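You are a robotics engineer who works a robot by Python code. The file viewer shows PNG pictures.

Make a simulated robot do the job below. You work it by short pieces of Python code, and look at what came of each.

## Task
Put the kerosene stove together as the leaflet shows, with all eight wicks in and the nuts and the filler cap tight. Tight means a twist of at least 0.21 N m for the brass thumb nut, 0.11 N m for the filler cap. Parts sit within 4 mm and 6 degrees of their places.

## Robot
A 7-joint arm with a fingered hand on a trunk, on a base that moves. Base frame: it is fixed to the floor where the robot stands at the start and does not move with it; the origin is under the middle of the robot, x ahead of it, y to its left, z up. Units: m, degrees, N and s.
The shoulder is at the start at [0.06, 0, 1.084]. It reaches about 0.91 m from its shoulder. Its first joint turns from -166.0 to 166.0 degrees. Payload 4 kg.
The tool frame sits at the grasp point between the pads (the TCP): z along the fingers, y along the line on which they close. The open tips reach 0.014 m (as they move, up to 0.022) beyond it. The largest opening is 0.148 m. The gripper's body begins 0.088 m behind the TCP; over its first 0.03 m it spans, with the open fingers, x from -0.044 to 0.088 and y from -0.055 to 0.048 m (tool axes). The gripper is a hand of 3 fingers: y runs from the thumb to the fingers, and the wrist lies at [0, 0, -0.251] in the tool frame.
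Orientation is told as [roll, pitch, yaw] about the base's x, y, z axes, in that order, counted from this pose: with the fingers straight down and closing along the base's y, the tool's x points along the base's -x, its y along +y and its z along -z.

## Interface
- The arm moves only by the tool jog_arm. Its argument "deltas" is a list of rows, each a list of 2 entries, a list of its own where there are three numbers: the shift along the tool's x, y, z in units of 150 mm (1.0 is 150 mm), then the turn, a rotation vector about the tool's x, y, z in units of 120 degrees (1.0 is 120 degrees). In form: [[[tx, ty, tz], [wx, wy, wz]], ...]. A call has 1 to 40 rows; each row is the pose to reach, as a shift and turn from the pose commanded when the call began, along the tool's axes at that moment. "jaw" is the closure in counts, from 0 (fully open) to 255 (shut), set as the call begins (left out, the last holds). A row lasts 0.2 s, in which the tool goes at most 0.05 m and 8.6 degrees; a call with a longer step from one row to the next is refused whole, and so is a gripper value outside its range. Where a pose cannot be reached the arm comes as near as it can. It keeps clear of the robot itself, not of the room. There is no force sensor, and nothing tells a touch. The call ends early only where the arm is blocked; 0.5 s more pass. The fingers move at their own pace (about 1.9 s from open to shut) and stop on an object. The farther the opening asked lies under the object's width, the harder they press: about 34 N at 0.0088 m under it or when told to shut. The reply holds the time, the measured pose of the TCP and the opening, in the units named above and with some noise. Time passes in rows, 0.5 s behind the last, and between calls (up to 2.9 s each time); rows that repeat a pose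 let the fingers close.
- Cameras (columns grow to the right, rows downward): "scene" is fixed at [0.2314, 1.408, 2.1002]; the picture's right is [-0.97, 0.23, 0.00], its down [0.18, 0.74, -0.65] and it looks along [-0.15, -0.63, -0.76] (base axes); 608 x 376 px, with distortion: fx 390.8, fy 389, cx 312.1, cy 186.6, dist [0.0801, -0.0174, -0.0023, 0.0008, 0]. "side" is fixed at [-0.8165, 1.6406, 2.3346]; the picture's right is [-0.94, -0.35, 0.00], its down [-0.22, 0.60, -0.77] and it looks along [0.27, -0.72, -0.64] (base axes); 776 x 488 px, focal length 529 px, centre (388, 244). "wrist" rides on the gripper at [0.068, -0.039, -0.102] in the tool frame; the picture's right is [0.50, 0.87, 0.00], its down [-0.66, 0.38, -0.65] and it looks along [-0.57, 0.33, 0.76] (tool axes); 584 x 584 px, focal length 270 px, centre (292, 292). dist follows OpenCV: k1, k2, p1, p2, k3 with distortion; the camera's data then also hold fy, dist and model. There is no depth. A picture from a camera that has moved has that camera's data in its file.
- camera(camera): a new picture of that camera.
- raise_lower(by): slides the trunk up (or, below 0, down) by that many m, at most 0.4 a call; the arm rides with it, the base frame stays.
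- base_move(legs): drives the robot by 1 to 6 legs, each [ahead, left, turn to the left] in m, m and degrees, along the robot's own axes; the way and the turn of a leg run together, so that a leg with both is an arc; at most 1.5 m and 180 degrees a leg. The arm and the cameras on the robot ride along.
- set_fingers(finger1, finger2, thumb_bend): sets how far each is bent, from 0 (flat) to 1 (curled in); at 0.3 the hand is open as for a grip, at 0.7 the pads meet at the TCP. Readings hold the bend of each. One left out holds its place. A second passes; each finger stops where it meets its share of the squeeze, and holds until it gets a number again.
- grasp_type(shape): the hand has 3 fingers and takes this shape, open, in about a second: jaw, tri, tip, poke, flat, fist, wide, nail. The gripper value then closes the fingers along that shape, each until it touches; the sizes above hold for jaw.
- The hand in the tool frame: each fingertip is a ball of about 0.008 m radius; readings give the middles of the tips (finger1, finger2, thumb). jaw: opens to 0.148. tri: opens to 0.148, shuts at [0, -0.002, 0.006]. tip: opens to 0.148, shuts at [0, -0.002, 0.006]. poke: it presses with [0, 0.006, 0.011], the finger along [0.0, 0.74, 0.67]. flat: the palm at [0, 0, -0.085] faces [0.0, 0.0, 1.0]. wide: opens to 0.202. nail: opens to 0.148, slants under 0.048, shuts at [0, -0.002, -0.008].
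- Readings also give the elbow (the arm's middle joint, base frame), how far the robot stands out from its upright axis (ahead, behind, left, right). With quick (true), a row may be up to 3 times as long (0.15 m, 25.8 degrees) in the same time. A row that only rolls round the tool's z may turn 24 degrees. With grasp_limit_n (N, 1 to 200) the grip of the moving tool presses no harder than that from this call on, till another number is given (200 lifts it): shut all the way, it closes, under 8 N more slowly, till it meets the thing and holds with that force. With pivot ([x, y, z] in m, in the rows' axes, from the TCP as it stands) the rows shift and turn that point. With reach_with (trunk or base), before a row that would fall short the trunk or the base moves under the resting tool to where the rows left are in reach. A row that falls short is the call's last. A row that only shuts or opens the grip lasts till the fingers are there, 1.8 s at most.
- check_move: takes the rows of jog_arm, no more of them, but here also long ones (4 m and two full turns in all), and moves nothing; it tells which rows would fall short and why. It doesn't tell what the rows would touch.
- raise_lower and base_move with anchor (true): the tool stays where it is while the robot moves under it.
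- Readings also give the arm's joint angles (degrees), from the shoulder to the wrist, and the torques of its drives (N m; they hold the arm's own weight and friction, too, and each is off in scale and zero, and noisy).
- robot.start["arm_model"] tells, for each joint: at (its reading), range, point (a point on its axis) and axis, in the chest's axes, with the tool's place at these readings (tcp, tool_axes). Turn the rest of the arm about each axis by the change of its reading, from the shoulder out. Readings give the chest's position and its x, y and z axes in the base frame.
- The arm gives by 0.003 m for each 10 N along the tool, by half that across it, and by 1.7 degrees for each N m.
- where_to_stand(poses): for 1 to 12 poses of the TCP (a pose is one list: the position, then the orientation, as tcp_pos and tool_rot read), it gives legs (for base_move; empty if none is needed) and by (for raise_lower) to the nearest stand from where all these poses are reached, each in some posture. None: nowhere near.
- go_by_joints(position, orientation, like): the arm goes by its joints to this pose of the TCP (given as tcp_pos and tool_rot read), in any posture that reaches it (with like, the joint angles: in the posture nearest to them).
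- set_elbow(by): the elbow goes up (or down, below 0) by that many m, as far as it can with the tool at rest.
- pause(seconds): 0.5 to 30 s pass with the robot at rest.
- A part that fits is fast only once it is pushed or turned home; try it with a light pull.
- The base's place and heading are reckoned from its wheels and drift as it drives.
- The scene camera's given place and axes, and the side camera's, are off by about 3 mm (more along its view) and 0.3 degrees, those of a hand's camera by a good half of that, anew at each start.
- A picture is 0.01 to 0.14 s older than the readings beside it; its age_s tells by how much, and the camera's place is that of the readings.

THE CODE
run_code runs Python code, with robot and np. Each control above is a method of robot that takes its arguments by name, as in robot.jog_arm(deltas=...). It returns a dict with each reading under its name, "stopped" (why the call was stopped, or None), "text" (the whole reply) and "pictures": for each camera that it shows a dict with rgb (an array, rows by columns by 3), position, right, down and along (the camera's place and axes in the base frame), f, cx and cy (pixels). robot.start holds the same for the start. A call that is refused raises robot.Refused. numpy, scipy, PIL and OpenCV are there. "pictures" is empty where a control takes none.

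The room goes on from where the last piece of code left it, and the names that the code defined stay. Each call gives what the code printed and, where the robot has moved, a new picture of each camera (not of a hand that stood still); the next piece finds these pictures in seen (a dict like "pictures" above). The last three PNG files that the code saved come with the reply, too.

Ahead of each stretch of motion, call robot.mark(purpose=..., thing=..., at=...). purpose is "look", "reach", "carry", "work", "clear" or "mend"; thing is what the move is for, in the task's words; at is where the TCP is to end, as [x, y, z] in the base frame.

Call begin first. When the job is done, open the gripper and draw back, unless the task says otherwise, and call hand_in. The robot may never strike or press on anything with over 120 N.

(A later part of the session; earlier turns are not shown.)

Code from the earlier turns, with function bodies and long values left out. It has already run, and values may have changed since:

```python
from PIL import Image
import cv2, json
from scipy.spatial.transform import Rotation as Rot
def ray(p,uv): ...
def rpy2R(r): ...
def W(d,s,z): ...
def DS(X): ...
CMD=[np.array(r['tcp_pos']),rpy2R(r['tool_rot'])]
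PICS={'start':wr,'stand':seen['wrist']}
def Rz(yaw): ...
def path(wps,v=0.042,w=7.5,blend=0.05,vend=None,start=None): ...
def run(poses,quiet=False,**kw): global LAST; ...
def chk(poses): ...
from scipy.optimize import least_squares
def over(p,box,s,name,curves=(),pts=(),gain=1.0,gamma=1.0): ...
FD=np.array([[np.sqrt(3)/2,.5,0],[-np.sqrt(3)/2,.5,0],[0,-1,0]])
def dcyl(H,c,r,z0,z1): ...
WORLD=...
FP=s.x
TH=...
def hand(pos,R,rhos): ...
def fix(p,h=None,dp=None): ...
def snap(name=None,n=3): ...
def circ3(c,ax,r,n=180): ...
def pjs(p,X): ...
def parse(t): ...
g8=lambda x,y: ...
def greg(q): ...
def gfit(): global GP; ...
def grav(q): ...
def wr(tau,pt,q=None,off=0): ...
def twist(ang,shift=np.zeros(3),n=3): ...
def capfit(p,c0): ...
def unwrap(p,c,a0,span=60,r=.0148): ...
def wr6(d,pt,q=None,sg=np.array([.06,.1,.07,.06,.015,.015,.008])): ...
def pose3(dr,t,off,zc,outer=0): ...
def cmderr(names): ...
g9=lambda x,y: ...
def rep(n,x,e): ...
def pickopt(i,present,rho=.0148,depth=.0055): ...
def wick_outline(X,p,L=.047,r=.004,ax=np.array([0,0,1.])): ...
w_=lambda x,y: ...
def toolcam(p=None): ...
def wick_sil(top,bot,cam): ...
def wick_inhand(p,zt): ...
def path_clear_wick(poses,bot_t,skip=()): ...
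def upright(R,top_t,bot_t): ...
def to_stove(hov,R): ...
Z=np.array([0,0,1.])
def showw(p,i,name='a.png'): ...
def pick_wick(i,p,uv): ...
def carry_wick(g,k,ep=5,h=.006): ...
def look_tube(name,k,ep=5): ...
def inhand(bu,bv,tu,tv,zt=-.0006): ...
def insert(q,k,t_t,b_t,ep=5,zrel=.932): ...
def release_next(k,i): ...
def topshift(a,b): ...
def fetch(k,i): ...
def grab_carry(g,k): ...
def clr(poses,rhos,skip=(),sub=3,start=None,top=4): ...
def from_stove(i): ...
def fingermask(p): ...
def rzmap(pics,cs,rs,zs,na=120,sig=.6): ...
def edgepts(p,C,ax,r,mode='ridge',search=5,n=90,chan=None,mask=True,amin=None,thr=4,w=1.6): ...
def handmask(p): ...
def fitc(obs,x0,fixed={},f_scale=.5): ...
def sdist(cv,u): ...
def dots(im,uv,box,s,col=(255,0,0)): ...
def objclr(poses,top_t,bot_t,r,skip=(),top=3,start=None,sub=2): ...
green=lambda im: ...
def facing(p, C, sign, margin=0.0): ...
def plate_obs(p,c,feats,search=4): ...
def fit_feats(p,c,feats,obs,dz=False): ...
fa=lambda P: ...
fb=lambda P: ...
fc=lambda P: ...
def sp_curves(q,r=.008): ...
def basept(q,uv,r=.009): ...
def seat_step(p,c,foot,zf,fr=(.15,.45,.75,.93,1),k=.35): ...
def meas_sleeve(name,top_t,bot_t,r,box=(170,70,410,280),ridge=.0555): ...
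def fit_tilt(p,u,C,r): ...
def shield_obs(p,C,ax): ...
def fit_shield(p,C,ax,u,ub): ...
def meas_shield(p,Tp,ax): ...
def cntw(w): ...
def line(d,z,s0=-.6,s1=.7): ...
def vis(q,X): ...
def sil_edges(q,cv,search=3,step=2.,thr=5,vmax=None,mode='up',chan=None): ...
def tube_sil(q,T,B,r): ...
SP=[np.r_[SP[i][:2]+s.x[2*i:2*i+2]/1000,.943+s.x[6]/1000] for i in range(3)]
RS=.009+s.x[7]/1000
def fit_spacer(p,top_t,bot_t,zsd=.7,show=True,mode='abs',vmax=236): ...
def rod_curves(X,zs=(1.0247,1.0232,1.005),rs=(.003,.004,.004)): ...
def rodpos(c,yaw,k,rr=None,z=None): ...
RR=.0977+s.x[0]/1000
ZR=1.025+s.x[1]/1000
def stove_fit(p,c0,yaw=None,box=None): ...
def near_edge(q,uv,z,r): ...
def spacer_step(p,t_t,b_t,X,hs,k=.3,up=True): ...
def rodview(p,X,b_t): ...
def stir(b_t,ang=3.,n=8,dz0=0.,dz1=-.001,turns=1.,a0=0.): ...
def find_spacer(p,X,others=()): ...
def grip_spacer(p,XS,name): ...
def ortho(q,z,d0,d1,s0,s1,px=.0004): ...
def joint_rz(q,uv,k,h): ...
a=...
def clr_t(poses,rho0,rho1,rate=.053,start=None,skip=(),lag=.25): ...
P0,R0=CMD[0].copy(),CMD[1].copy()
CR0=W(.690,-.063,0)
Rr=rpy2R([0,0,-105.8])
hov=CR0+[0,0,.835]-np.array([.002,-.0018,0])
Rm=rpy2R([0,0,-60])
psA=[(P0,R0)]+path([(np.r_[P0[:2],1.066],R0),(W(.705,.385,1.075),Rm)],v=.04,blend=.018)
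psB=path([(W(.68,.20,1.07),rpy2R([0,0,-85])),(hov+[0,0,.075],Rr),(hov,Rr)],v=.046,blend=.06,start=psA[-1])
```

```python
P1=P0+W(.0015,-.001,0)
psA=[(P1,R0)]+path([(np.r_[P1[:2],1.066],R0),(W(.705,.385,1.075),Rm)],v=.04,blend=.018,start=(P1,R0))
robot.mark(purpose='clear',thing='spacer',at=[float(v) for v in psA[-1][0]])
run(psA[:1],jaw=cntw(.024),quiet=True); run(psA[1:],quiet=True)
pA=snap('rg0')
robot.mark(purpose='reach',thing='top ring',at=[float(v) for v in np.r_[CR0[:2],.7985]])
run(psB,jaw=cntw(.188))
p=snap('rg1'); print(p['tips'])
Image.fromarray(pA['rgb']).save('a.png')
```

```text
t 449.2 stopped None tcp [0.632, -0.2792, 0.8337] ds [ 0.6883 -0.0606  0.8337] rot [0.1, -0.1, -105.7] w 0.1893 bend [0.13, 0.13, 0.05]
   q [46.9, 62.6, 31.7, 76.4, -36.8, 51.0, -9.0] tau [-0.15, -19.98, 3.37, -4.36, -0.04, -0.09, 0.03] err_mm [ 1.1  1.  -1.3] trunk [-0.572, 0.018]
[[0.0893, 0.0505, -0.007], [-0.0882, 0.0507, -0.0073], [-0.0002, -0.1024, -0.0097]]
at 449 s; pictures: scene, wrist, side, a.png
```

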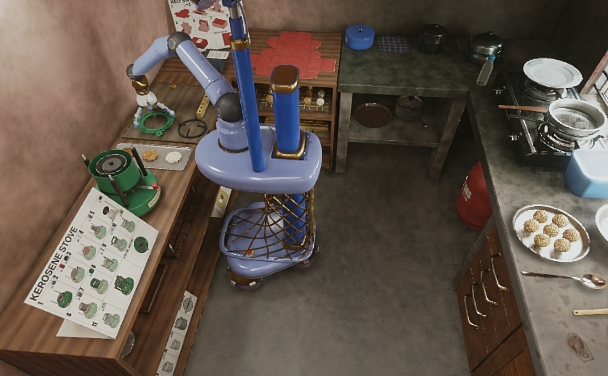

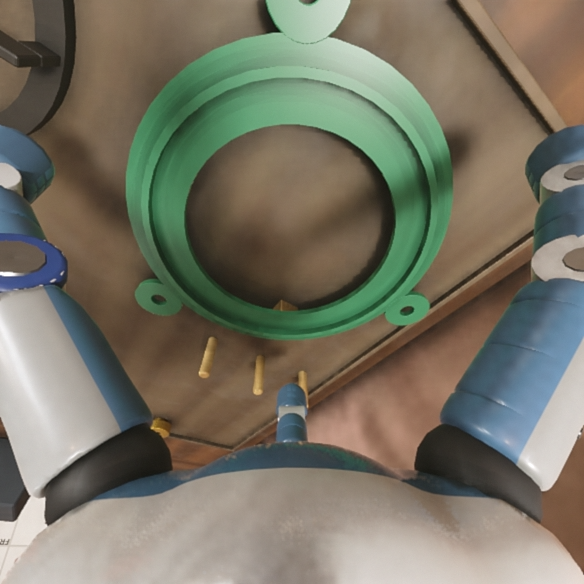

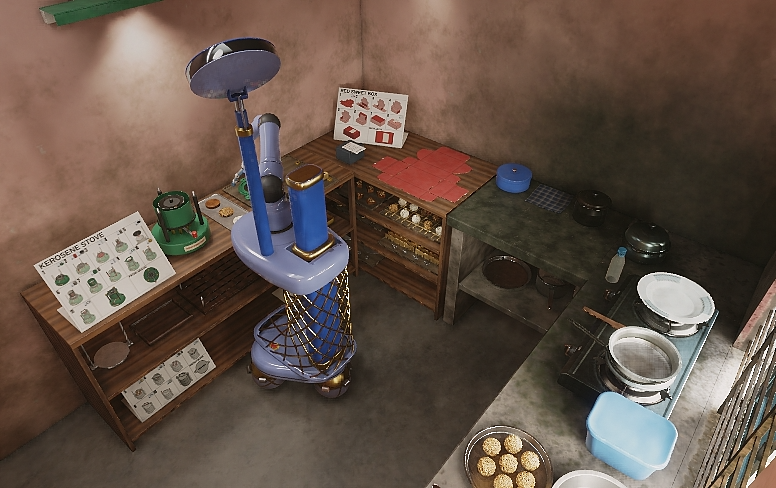

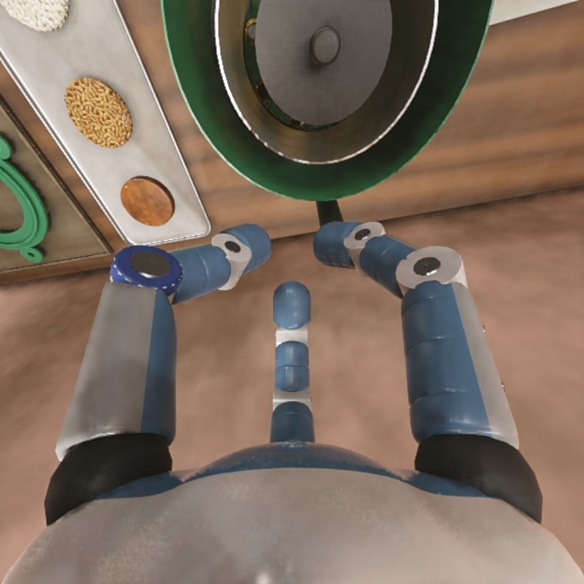

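```python
RG=dict(ro=.086,ri=.0574,re=.015,rh=.0049,RE=.098)
def ring_feats(c,R,g=RG):
    ax=R[:,2]; out=[('o',c,g['ro'],'down'),('i',c,g['ri'],'up')]
    for k in range(3):
        a=np.radians(120*k); e=c+R@np.array([np.cos(a),np.sin(a),0])*g['RE']
        out+=[('e%d'%k,e,g['re'],'down'),('h%d'%k,e,g['rh'],'up')]
    return out,ax
def ring_obs(p,c,R,search=4,g=RG,holes=True,mask=True,thr=6):
    fs,ax=ring_feats(c,R,g); obs={}; ears=[f[1] for f in fs if f[0][0]=='e']
    for n,C,r,mode in fs:
        if n=='o': fa=facing(p,C,-1,-.004); am=lambda X:fa(X)&(np.min([np.linalg.norm(X-e,axis=1) for e in ears],0)>.018); N=140
        elif n=='i': am=facing(p,C,1,-.004) ; am=(lambda X,f=facing(p,C,1,-.006):f(X)); N=100
        elif n[0]=='e': fa=facing(p,C,-1,-.02); am=lambda X:fa(X)&(np.linalg.norm(X-c,axis=1)>.090); N=40
        else:
            if not holes: continue
            am=facing(p,C,1,-.01); N=16
        u=edgepts(p,C,ax,r,mode=mode,chan=green,search=search if n[0]!='h' else min(search,2.5),n=N,thr=thr,amin=am,mask=mask)
        if len(u)>2: obs[n]=u
    return obs
def ring_res(p,obs,c,R,g=RG):
    fs,ax=ring_feats(c,R,g)
    return np.concatenate([sdist(pjs(p,circ3(C,ax,r,200 if n in 'oi' else 60)),obs[n]) for n,C,r,_ in fs if n in obs])
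def ring_fit(p,c,R,searches=(9,4,2.5),tilt_sd=None,z_sd=None,show=True,g=RG,**kw):
    c00,R00=c.copy(),R.copy()
    for se in searches:
        obs=ring_obs(p,c,R,se,g,**kw)
        un=lambda x:(c+x[:3]/1000,Rot.from_rotvec(np.radians(x[3:])).as_matrix()@R)
        def f(x):
            cc,RR_=un(x); r=[ring_res(p,obs,cc,RR_,g)]
            if tilt_sd: r.append(np.degrees(np.cross(R00[:,2],RR_[:,2]))/tilt_sd)
            if z_sd: r.append([(cc-c00)@R00[:,2]/z_sd])
            return np.concatenate(r)
        s=least_squares(f,np.zeros(6),loss='cauchy',f_scale=.5 if se<5 else 1.5); c,R=un(s.x)
    print('res',np.median(np.abs(s.fun)).round(2),{k:len(v) for k,v in obs.items()})
    if show:
        fs,ax=ring_feats(c,R,g); bx=(40,0,544,400); im=Image.fromarray(p['rgb']).crop(bx); im=np.ascontiguousarray(np.array(im.resize((im.width*3,im.height*3),Image.BICUBIC)))
        for n,C,r,_ in fs: cv2.polylines(im,[np.round(((pjs(p,circ3(C,ax,r,120))-bx[:2])*3-.5)*16).astype(np.int32)],False,(255,0,0),1,cv2.LINE_AA,4)
        dots(im,np.vstack(list(obs.values())),bx,3,(0,0,255)); Image.fromarray(im).save('a.png')
    return c,R,obs
def benchyaw(R): return np.degrees(np.arctan2(R[1,0],R[0,0]))+18.8
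p=fix(PICS['rg1'])
c,Rg,obs=ring_fit(p,W(.690,-.063,.8035),Rz(-18.8-.5),tilt_sd=.05)
print(DS(c),benchyaw(Rg),np.degrees(np.arccos(Rg[2,2])))
```

```text
res 0.23 {'o': 102, 'i': 27}
[ 0.6903 -0.0632  0.8025] 166.16061909692422 179.62497747976246
at 449 s; pictures: a.png
```

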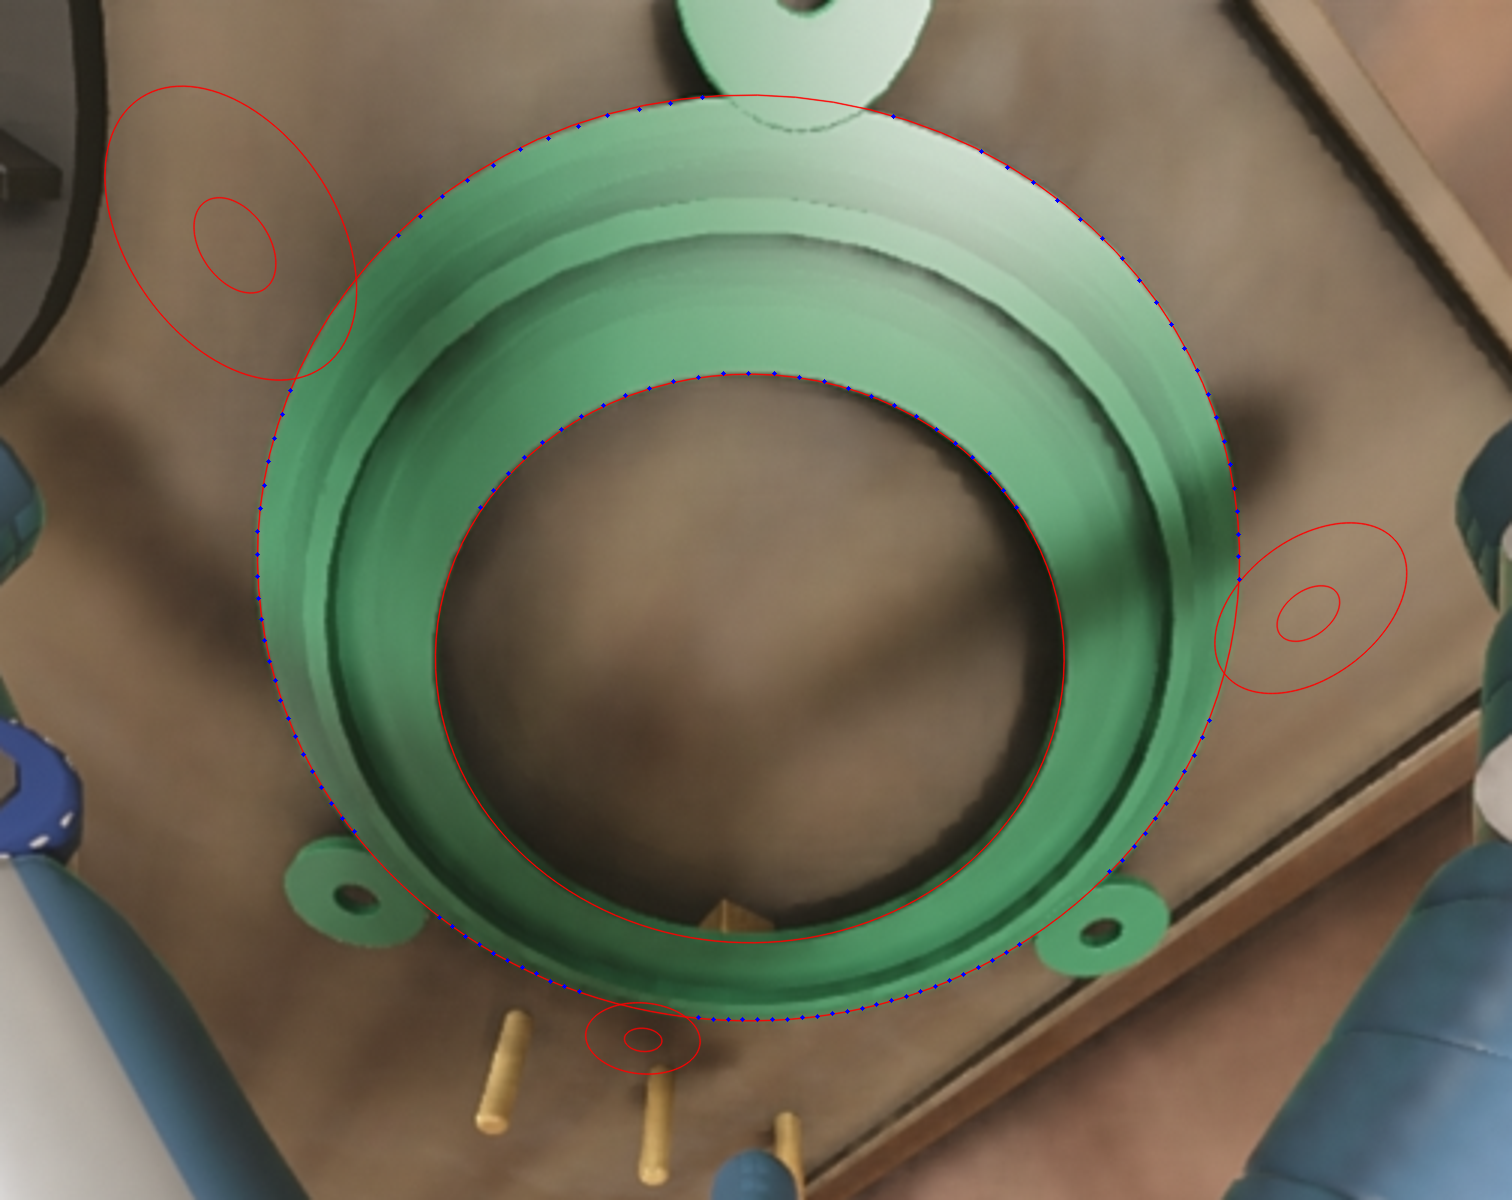

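```python
def Yz(a): return Rot.from_euler('z',a,degrees=True).as_matrix()
c,Rg,obs=ring_fit(p,W(.6903,-.0632,.8025),Yz(-18.8-.5),searches=(6,4,2.5),tilt_sd=.2)
print(DS(c),benchyaw(Rg),np.degrees(np.arccos(Rg[2,2])))
# refine dimensions
keys=['ro','ri','re','rh']
def f(x):
    g=dict(RG); g.update({k:RG[k]+x[6+i]/1000 for i,k in enumerate(keys)})
    return np.r_[ring_res(p,obs,c+x[:3]/1000,Rot.from_rotvec(np.radians(x[3:6])).as_matrix()@Rg,g)]
s=least_squares(f,np.zeros(10),loss='cauchy',f_scale=.5); print(s.x.round(2),np.median(np.abs(s.fun)))
```

```text
res 0.19 {'o': 117, 'i': 27, 'e0': 23, 'h0': 8, 'e1': 4, 'e2': 22, 'h2': 7}
[ 0.6904 -0.0632  0.8026] -0.6493073594389109 0.3058089552969783
[ 0.   -0.21  0.11  0.31  0.03  0.03  0.02  0.42  0.1  -0.31] 0.12944338568442917
at 449 s; pictures: a.png
```

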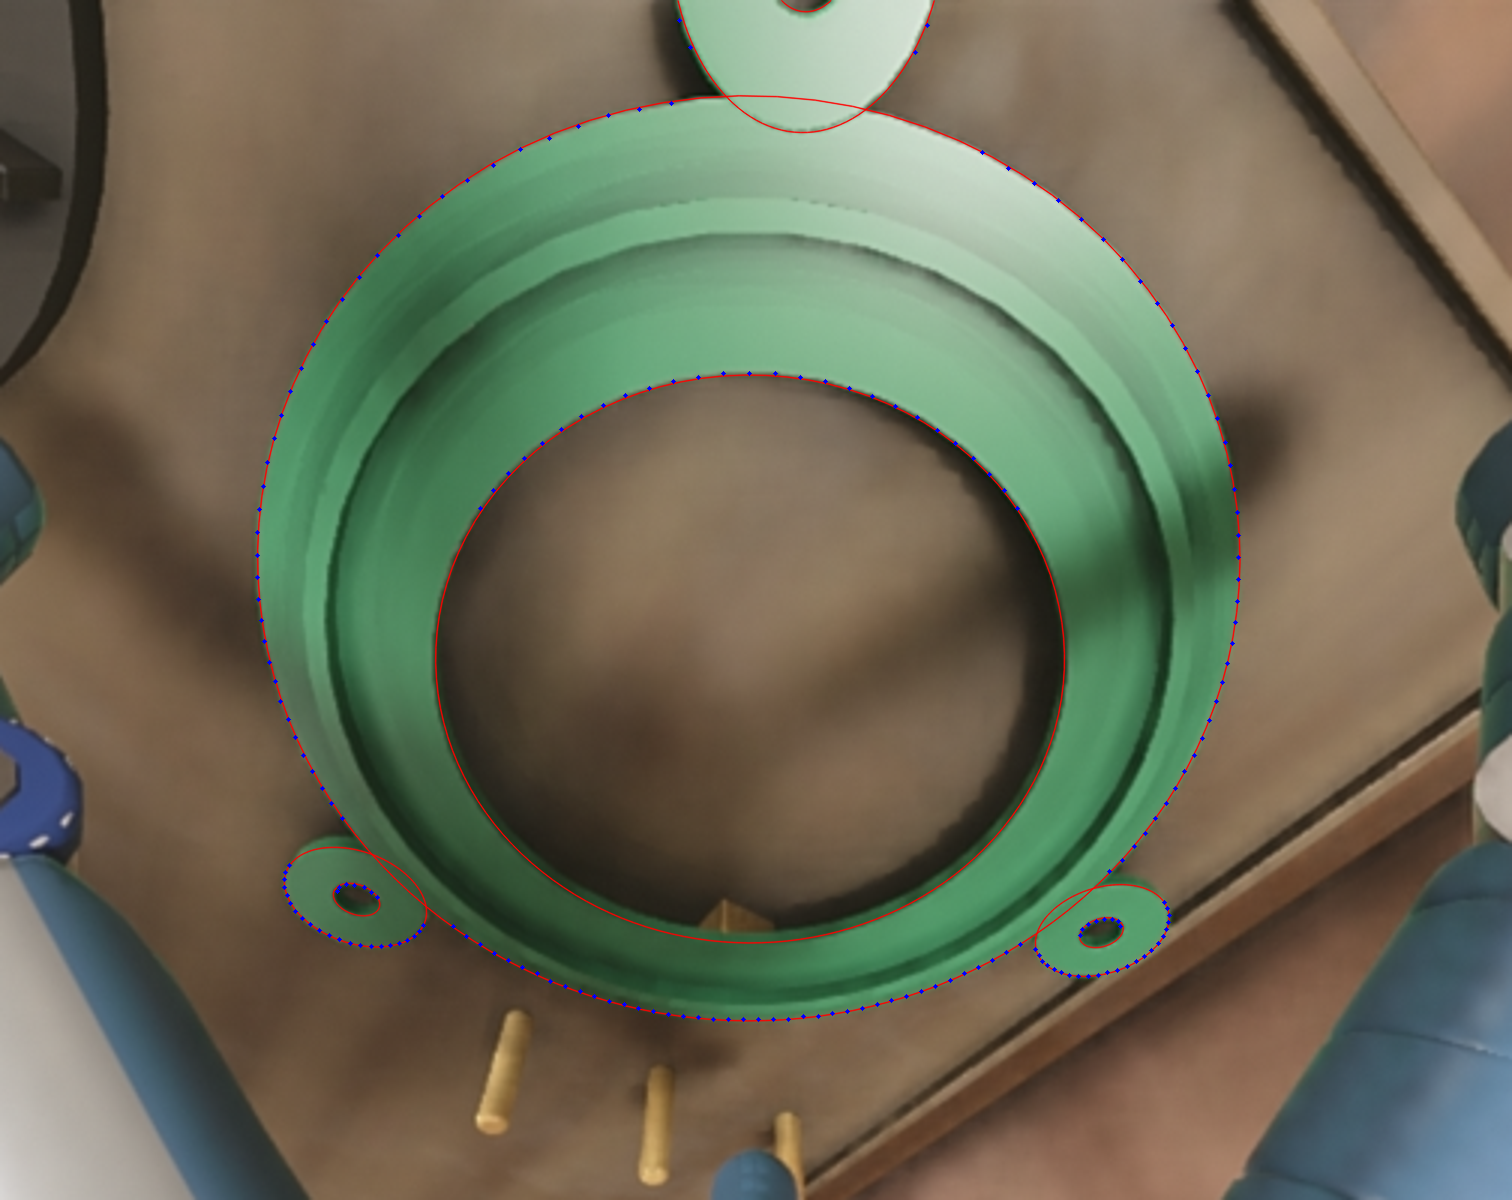

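```python
RG.update(ri=.0578,re=.0151,rh=.0047)
R=CMD[1]; err=p['tcp']-CMD[0]; print(err)
g=np.r_[c[:2],.7977]-err*[.7,.7,.6]
ps=path([(g+[0,0,.014],R),(g,R)],v=.016); run(ps)
run([(g,R)]*3,jaw=255,grasp_limit_n=14)
p=snap('rg2'); print(p['tips'])
c2,Rg2,obs=ring_fit(p,c,Rg,searches=(6,4,2.5))
print(DS(c2),benchyaw(Rg2),np.degrees(np.arccos(Rg2[2,2]))); print('in hand',p['R'].T@(c2-p['tcp']))
```

```text
[ 0.0021  0.0002 -0.0012]
t 450.3 stopped None tcp [0.6348, -0.2843, 0.7989] ds [ 0.6926 -0.0646  0.7989] rot [0.0, 0.0, -105.6] w 0.1893 bend [0.13, 0.13, 0.05]
   q [45.6, 67.2, 30.0, 73.4, -37.5, 49.0, -9.5] tau [-0.39, -19.85, 3.36, -4.12, -0.02, -0.07, 0.02] err_mm [ 3.  -1.8  0.5] trunk [-0.572, 0.018]
t 452.0 stopped None tcp [0.6335, -0.2841, 0.8] ds [ 0.6913 -0.0648  0.8   ] rot [0.2, 0.0, -105.5] w 0.1696 bend [0.23, 0.26, 0.16]
   q [45.7, 67.1, 30.1, 73.4, -37.5, 49.1, -9.7] tau [0.29, -17.89, 3.0, -3.62, 0.12, 0.2, 0.03] err_mm [ 1.7 -1.6  1.6] trunk [-0.572, 0.018]
[[0.0784, 0.0447, 0.0], [-0.076, 0.0446, 0.0011], [-0.0005, -0.0936, -0.0017]]
res 0.18 {'o': 65, 'i': 26, 'e0': 13, 'h0': 9, 'e2': 7, 'h2': 4}
[ 0.6893 -0.0645  0.8032] -0.9335341966903385 0.037514368784228924
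in hand [ 0.0006 -0.0029 -0.003 ]
at 452 s; pictures: scene, wrist, side, a.png
```

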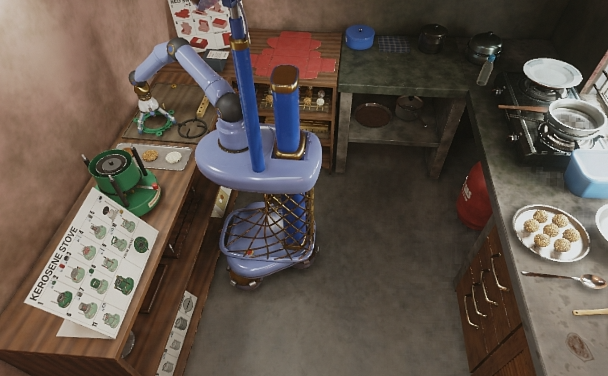

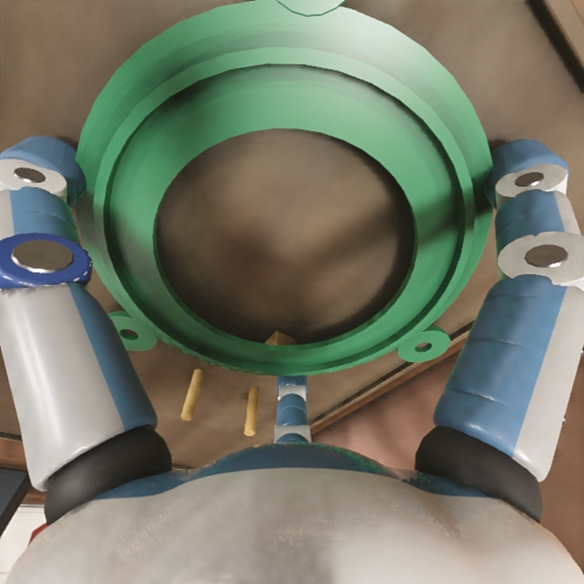

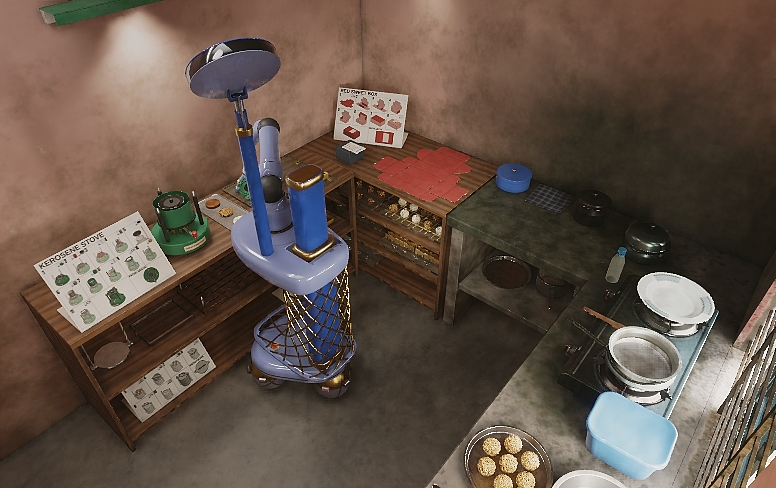

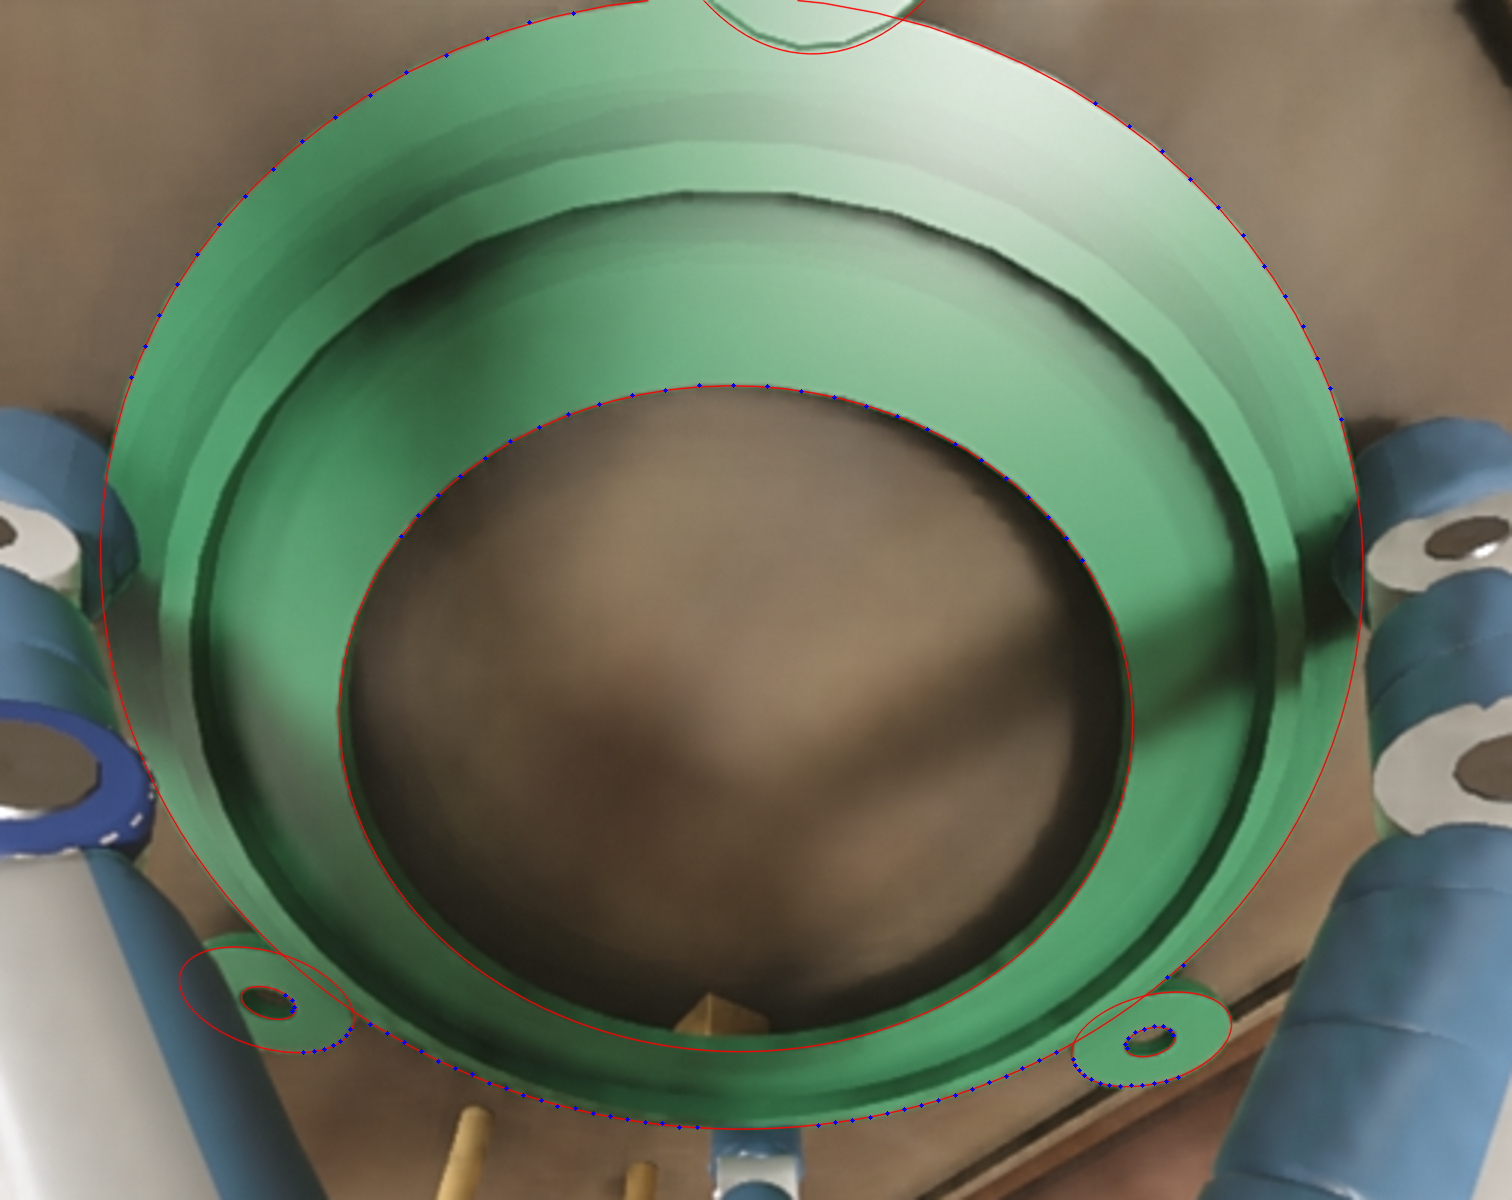

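```python
def ring_inhand(p,ct,Rt,**kw):
    c=p['tcp']+p['R']@ct; R=p['R']@Rt
    c,R,obs=ring_fit(p,c,R,**kw); ct=p['R'].T@(c-p['tcp']); Rt=p['R'].T@R
    print('ring',DS(c).round(4),'yaw',round(benchyaw(R),2),'tilt(d,s)',np.degrees(DS(R[:,2])[:2]).round(2),'in hand',(ct*1000).round(1),np.degrees(Rt[:2,2]).round(2))
    return ct,Rt,c,R
ct=p['R'].T@(c2-p['tcp']); Rt=p['R'].T@Rg2
robot.mark(purpose='carry',thing='top ring',at=[float(v) for v in W(.631,.4145,1.003)])
P0,R0=CMD[0].copy(),CMD[1].copy()
run(path([(P0+[0,0,.028],R0)],v=.012))
p=snap('rg3'); print(p['tips']); ct,Rt,c,Rg=ring_inhand(p,ct,Rt,searches=(6,4,2.5))
```

```text
t 453.2 stopped None tcp [0.6344, -0.2854, 0.825] ds [ 0.6925 -0.0657  0.825 ] rot [0.2, -0.1, -105.7] w 0.1681 bend [0.23, 0.26, 0.16]
   q [46.2, 64.0, 30.8, 74.4, -36.2, 51.0, -10.1] tau [-0.39, -20.44, 3.93, -5.22, 0.07, 0.05, -0.06] err_mm [ 2.6 -2.9 -1.4] trunk [-0.572, 0.018]
[[0.0785, 0.0443, 0.001], [-0.0748, 0.0429, 0.0018], [-0.0005, -0.0936, -0.0017]]
res 0.18 {'o': 63, 'i': 26, 'e0': 14, 'h0': 9, 'e2': 7, 'h2': 4}
ring [ 0.6901 -0.0656  0.8274] yaw -1.63 tilt(d,s) [-0.16  0.6 ] in hand [ 0.6 -3.  -1.6] [0.52 0.09]
at 453 s; pictures: scene, wrist, side, a.png
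```

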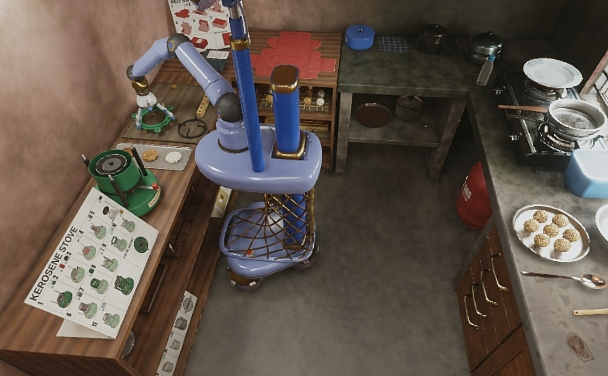

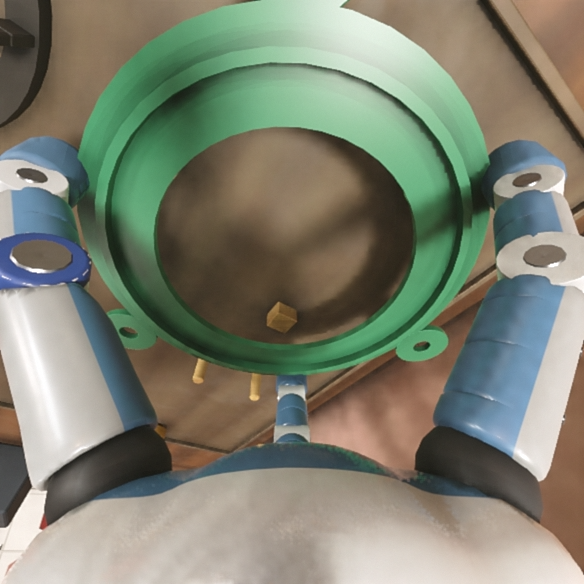

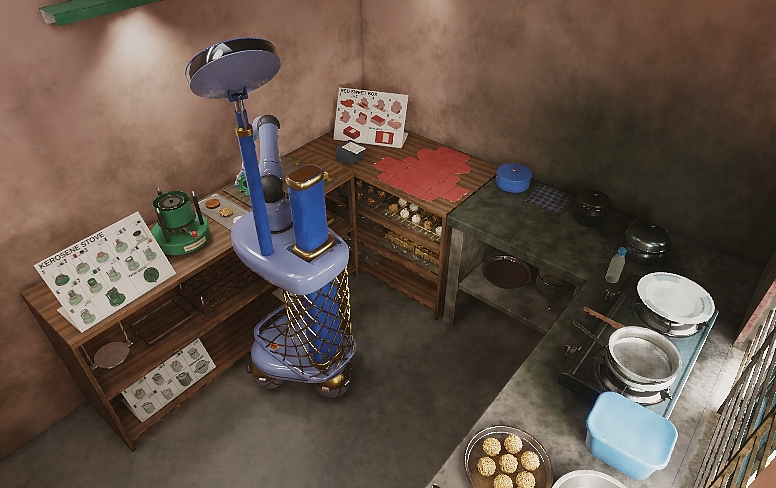

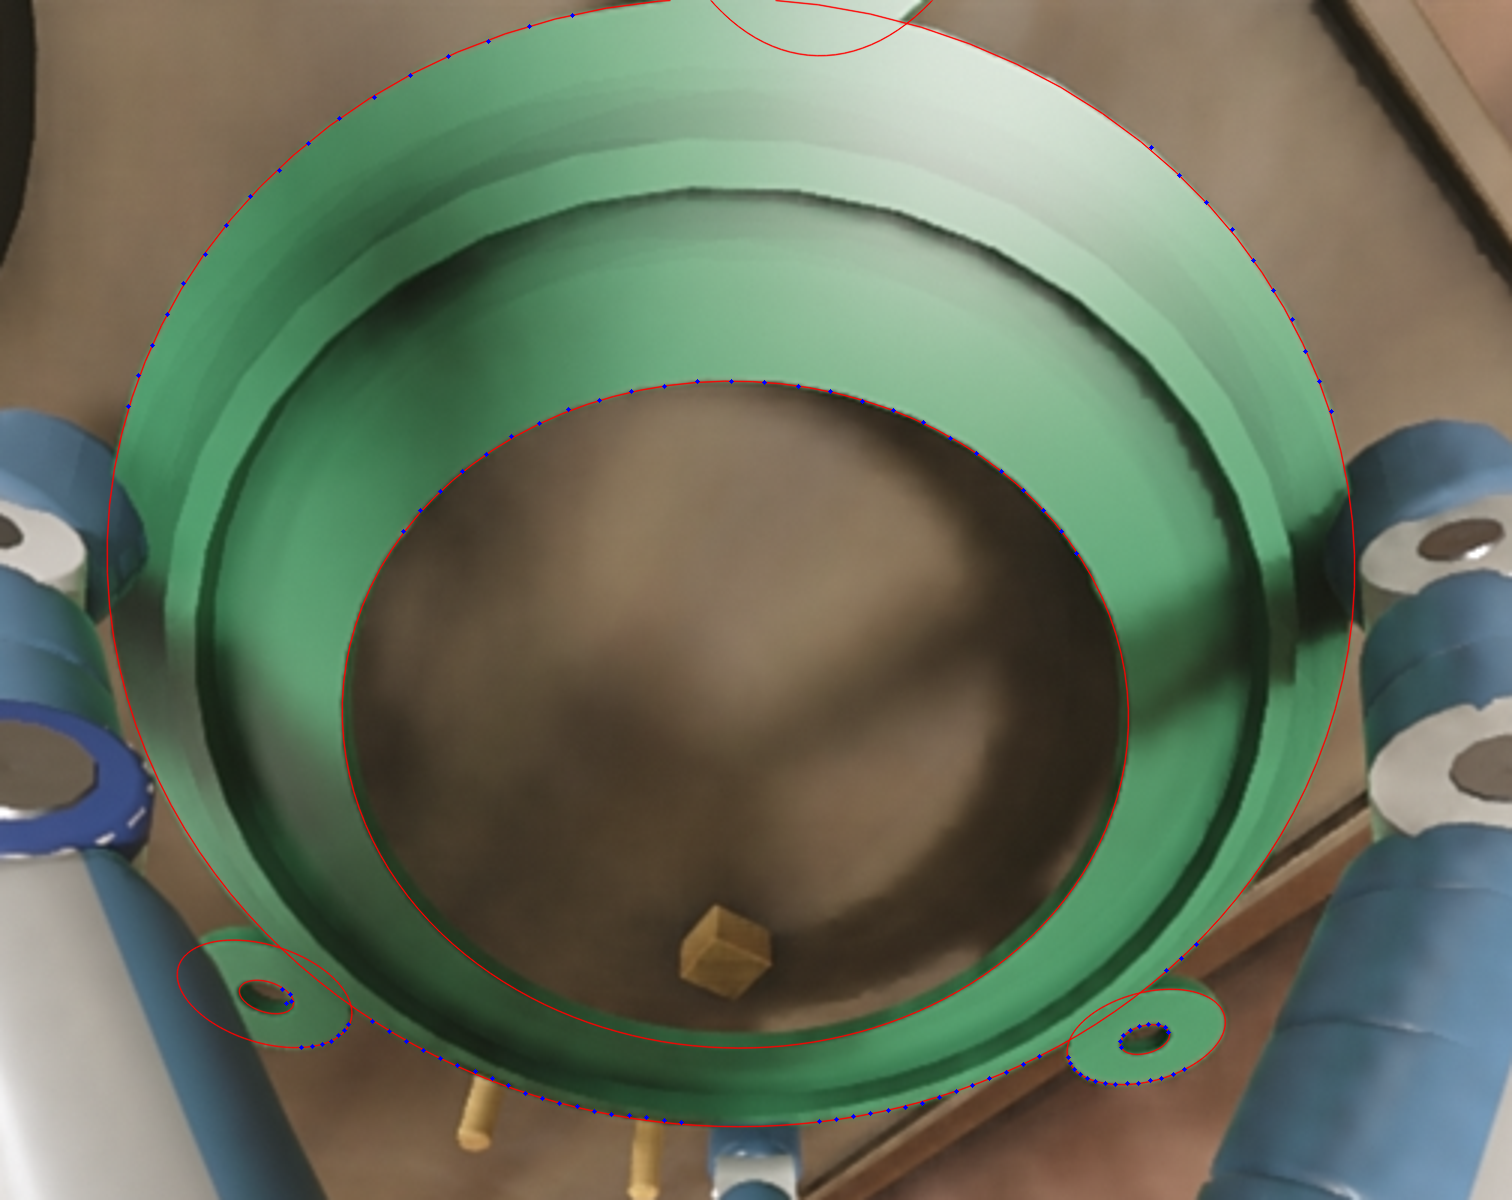

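```python
def ring_to(p,ct,Rt,cT,RT,k=0.):
    """commanded pose that brings the ring to (cT,RT), by the change from the measured pose"""
    c=p['tcp']+p['R']@ct; R=p['R']@Rt; dR=RT@R.T; Rc=dR@CMD[1]
    cc=CMD[0]+CMD[1]@ct; e=c-cc
    return (cc+(cT-c)+k*e-Rc@ct,Rc)
RT=Yz(-18.8-3.3); cT=W(.6312,.4148,1.046)
tg=ring_to(p,ct,Rt,cT,RT,k=.4); print(DS(tg[0]))
P0,R0=CMD[0].copy(),CMD[1].copy()
ps=path([(W(.68,-.04,.93),R0),(W(.655,.14,1.07),tg[1]),(tg[0]+W(.004,-.05,.022),tg[1]),tg],v=.036,blend=.08)
clr(ps,.094); objclr(ps,ct,ct+np.array([0,0,.004]),.113); print(len(ps))
run(ps)
p=snap('rg4'); print(p['tips']); ct,Rt,c,Rg=ring_inhand(p,ct,Rt,searches=(4,2.5))
```

```text
[0.6318 0.4156 1.0447]
clear [('trivet', 0.0182), ('shield', 0.0346), ('rodC', 0.0367), ('peg1', 0.0397)]
obj clear [('peg2', 0.0164), ('rodC', 0.0179), ('trivet', 0.0184)]
19
t 457.5 stopped None tcp [0.7328, 0.1867, 1.0459] ds [0.6335 0.4129 1.0459] rot [-0.1, 0.6, -107.3] w 0.1682 bend [0.24, 0.27, 0.14]
   q [6.0, 33.7, 44.1, 91.7, -24.6, 64.7, 42.4] tau [0.27, -15.51, 3.65, -5.87, 0.17, -0.12, -0.06] err_mm [ 0.8 -3.1  1.2] trunk [-0.572, 0.018]
[[0.0777, 0.044, 0.0006], [-0.0743, 0.0424, 0.0032], [-0.0005, -0.0936, -0.0017]]
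res 0.12 {'o': 65, 'i': 25, 'e0': 14, 'h0': 9, 'e2': 7, 'h2': 3}
ring [0.6311 0.414  1.046 ] yaw -4.13 tilt(d,s) [0.6  0.46] in hand [ 1.  -3.4 -0.3] [1.05 0.47]
at 457 s; pictures: scene, wrist, side, a.png
```

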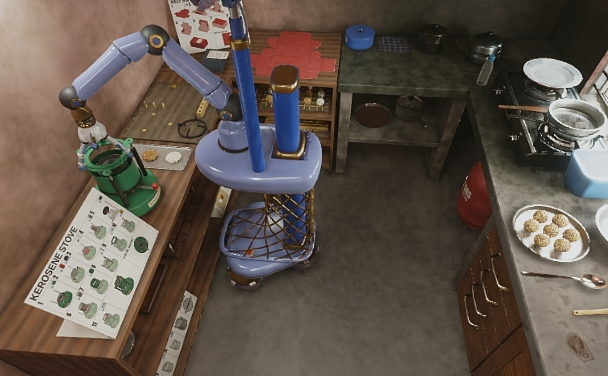

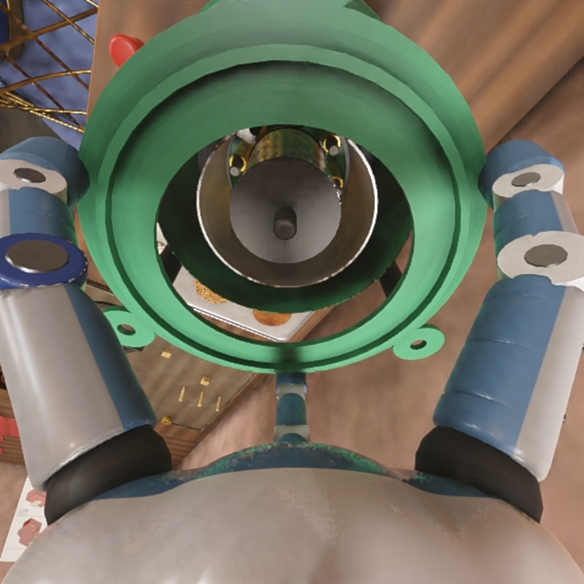

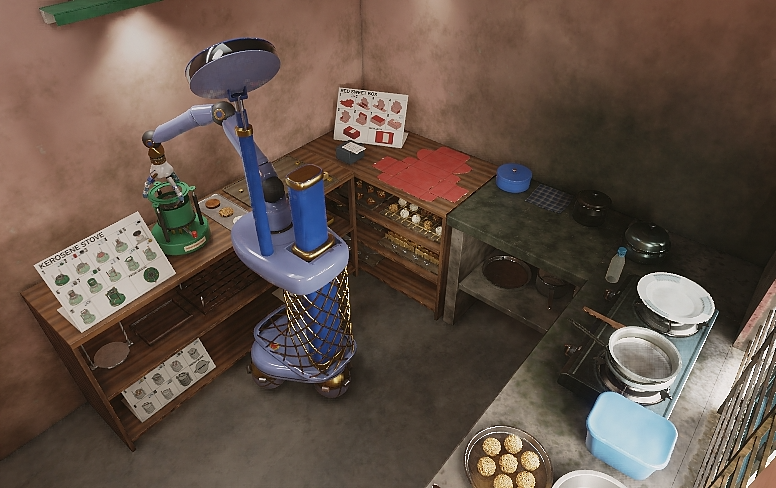

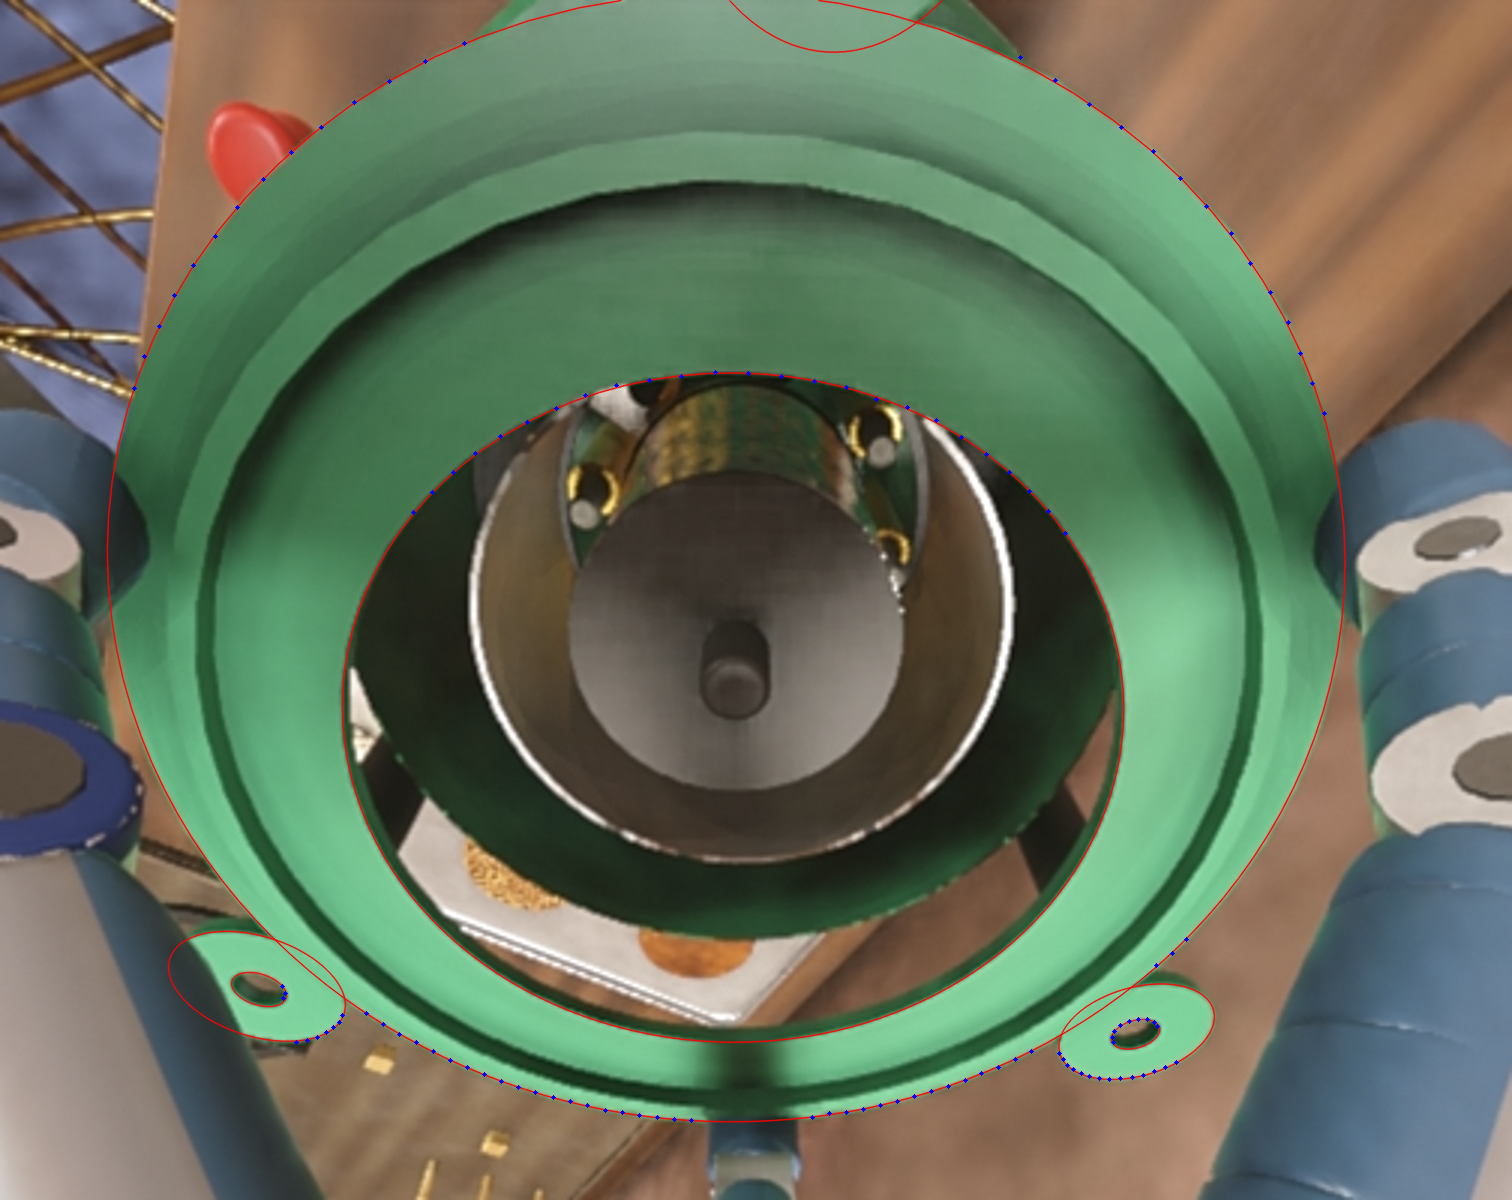

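```python
cs,_=stove_fit(p,W(.6311,.4150,0)); 
cs=np.r_[cs[:2],0]+W(.0001,-.001,0); print(DS(cs))
def rods_at(c,yaw): return [np.r_[c[:2],0]+W(RR*np.cos(np.radians(yaw+120*k)),RR*np.sin(np.radians(yaw+120*k)),0) for k in range(3)]
rd=rods_at(cs,-3.1)
ims=[]
for k,bx in ((2,(140,225,200,305)),(0,(365,235,425,315))):
    im=over(p,bx,11,None,gamma=.7); cv=tube_sil(p,rd[k]+[0,0,1.0025],rd[k]+[0,0,.848],RS)
    cv2.polylines(im,[np.round(((cv-bx[:2])*11-.5)*16).astype(np.int32)],False,(255,0,0),1,cv2.LINE_AA,4); ims.append(im)
Image.fromarray(np.hstack(ims)).save('c.png')
```

```text
sleeve rim [0.6315 0.414  0.9931] 0.08 128
[0.6316 0.413  0.    ]
at 457 s; pictures: c.png
```

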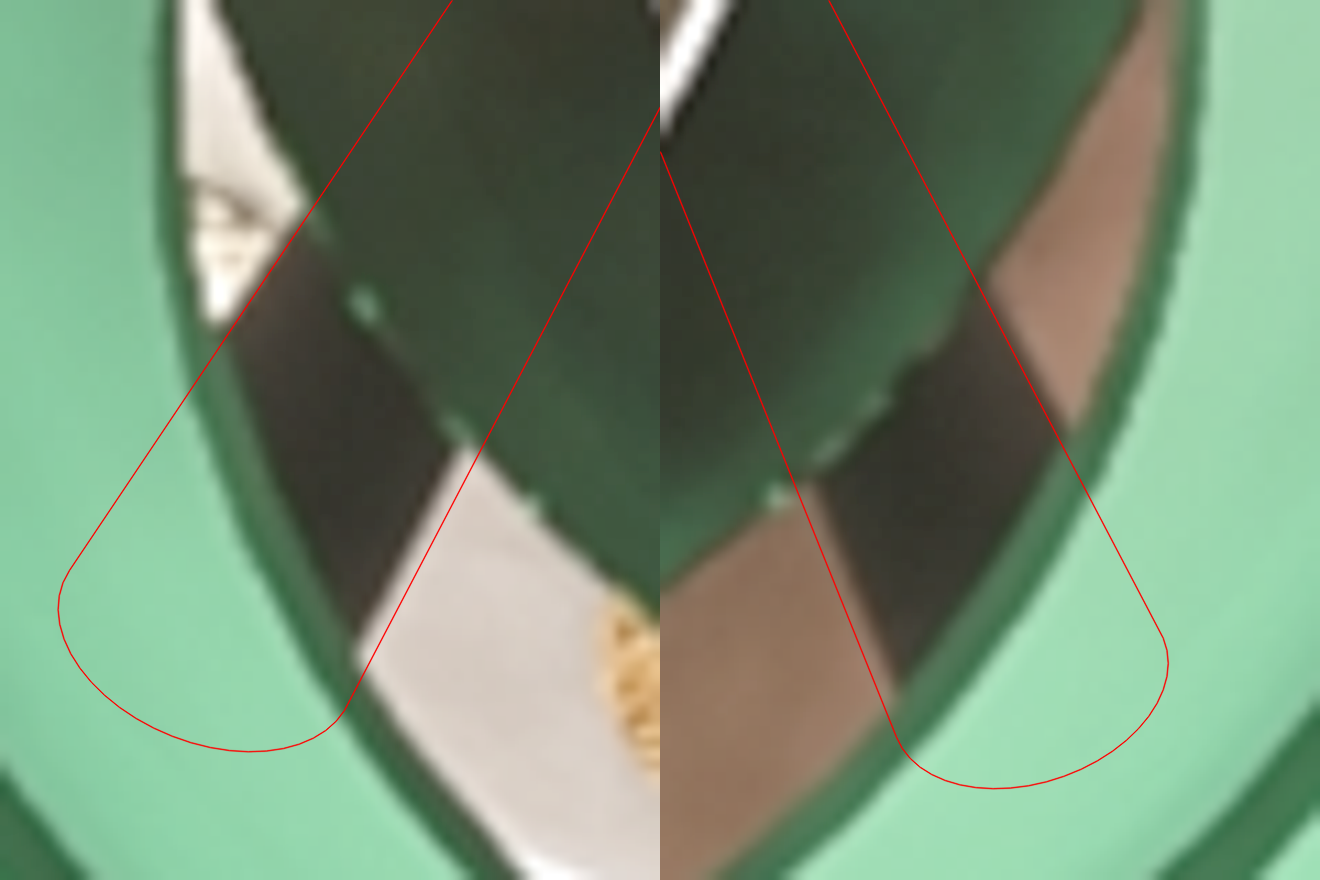

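```python
RT=Yz(-18.8-3.1); cT=W(.6314,.4136,1.0335)
tg=ring_to(p,ct,Rt,cT,RT,k=0.)
run(path([tg],v=.007))
p=snap('rg5'); print(p['tips']); ct,Rt,c,Rg=ring_inhand(p,ct,Rt,searches=(4,2.5),show=False)
cs,_=stove_fit(p,W(.6311,.4140,0))
def earview(p,cs,yaw):
    rd=rods_at(cs,yaw); ims=[]
    for k,bx in ((2,(100,235,200,360)),(0,(365,240,465,365))):
        im=over(p,bx,7,None,gamma=.8)
        for cv in (tube_sil(p,rd[k]+[0,0,1.0025],rd[k]+[0,0,.848],RS),pjs(p,circ3(rd[k]+[0,0,ZR],Z,.003))):
            cv2.polylines(im,[np.round(((cv-bx[:2])*7-.5)*16).astype(np.int32)],False,(255,0,0),1,cv2.LINE_AA,4)
        ims.append(im)
    Image.fromarray(np.hstack(ims)).save('c.png')
earview(p,cs,-3.1)
```

```text
t 458.3 stopped None tcp [0.7342, 0.1878, 1.0325] ds [0.6345 0.4144 1.0325] rot [0.6, 1.0, -106.5] w 0.1669 bend [0.24, 0.27, 0.14]
   q [7.5, 34.7, 45.8, 93.7, -26.8, 62.1, 43.4] tau [0.3, -14.91, 3.65, -6.05, 0.13, -0.1, -0.06] err_mm [ 2.  -1.6  0.3] trunk [-0.572, 0.018]
[[0.0791, 0.0437, 0.0012], [-0.074, 0.042, 0.0024], [-0.0005, -0.0936, -0.0017]]
res 0.11 {'o': 65, 'i': 24, 'e0': 15, 'h0': 9, 'e2': 7, 'h2': 4}
ring [0.631  0.4153 1.032 ] yaw -3.26 tilt(d,s) [ 0.03 -0.35] in hand [ 1.4 -3.6  0.1] [0.67 0.63]
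sleeve rim [0.6319 0.4145 0.9931] 0.19 147
at 458 s; pictures: scene, wrist, side, c.png
```

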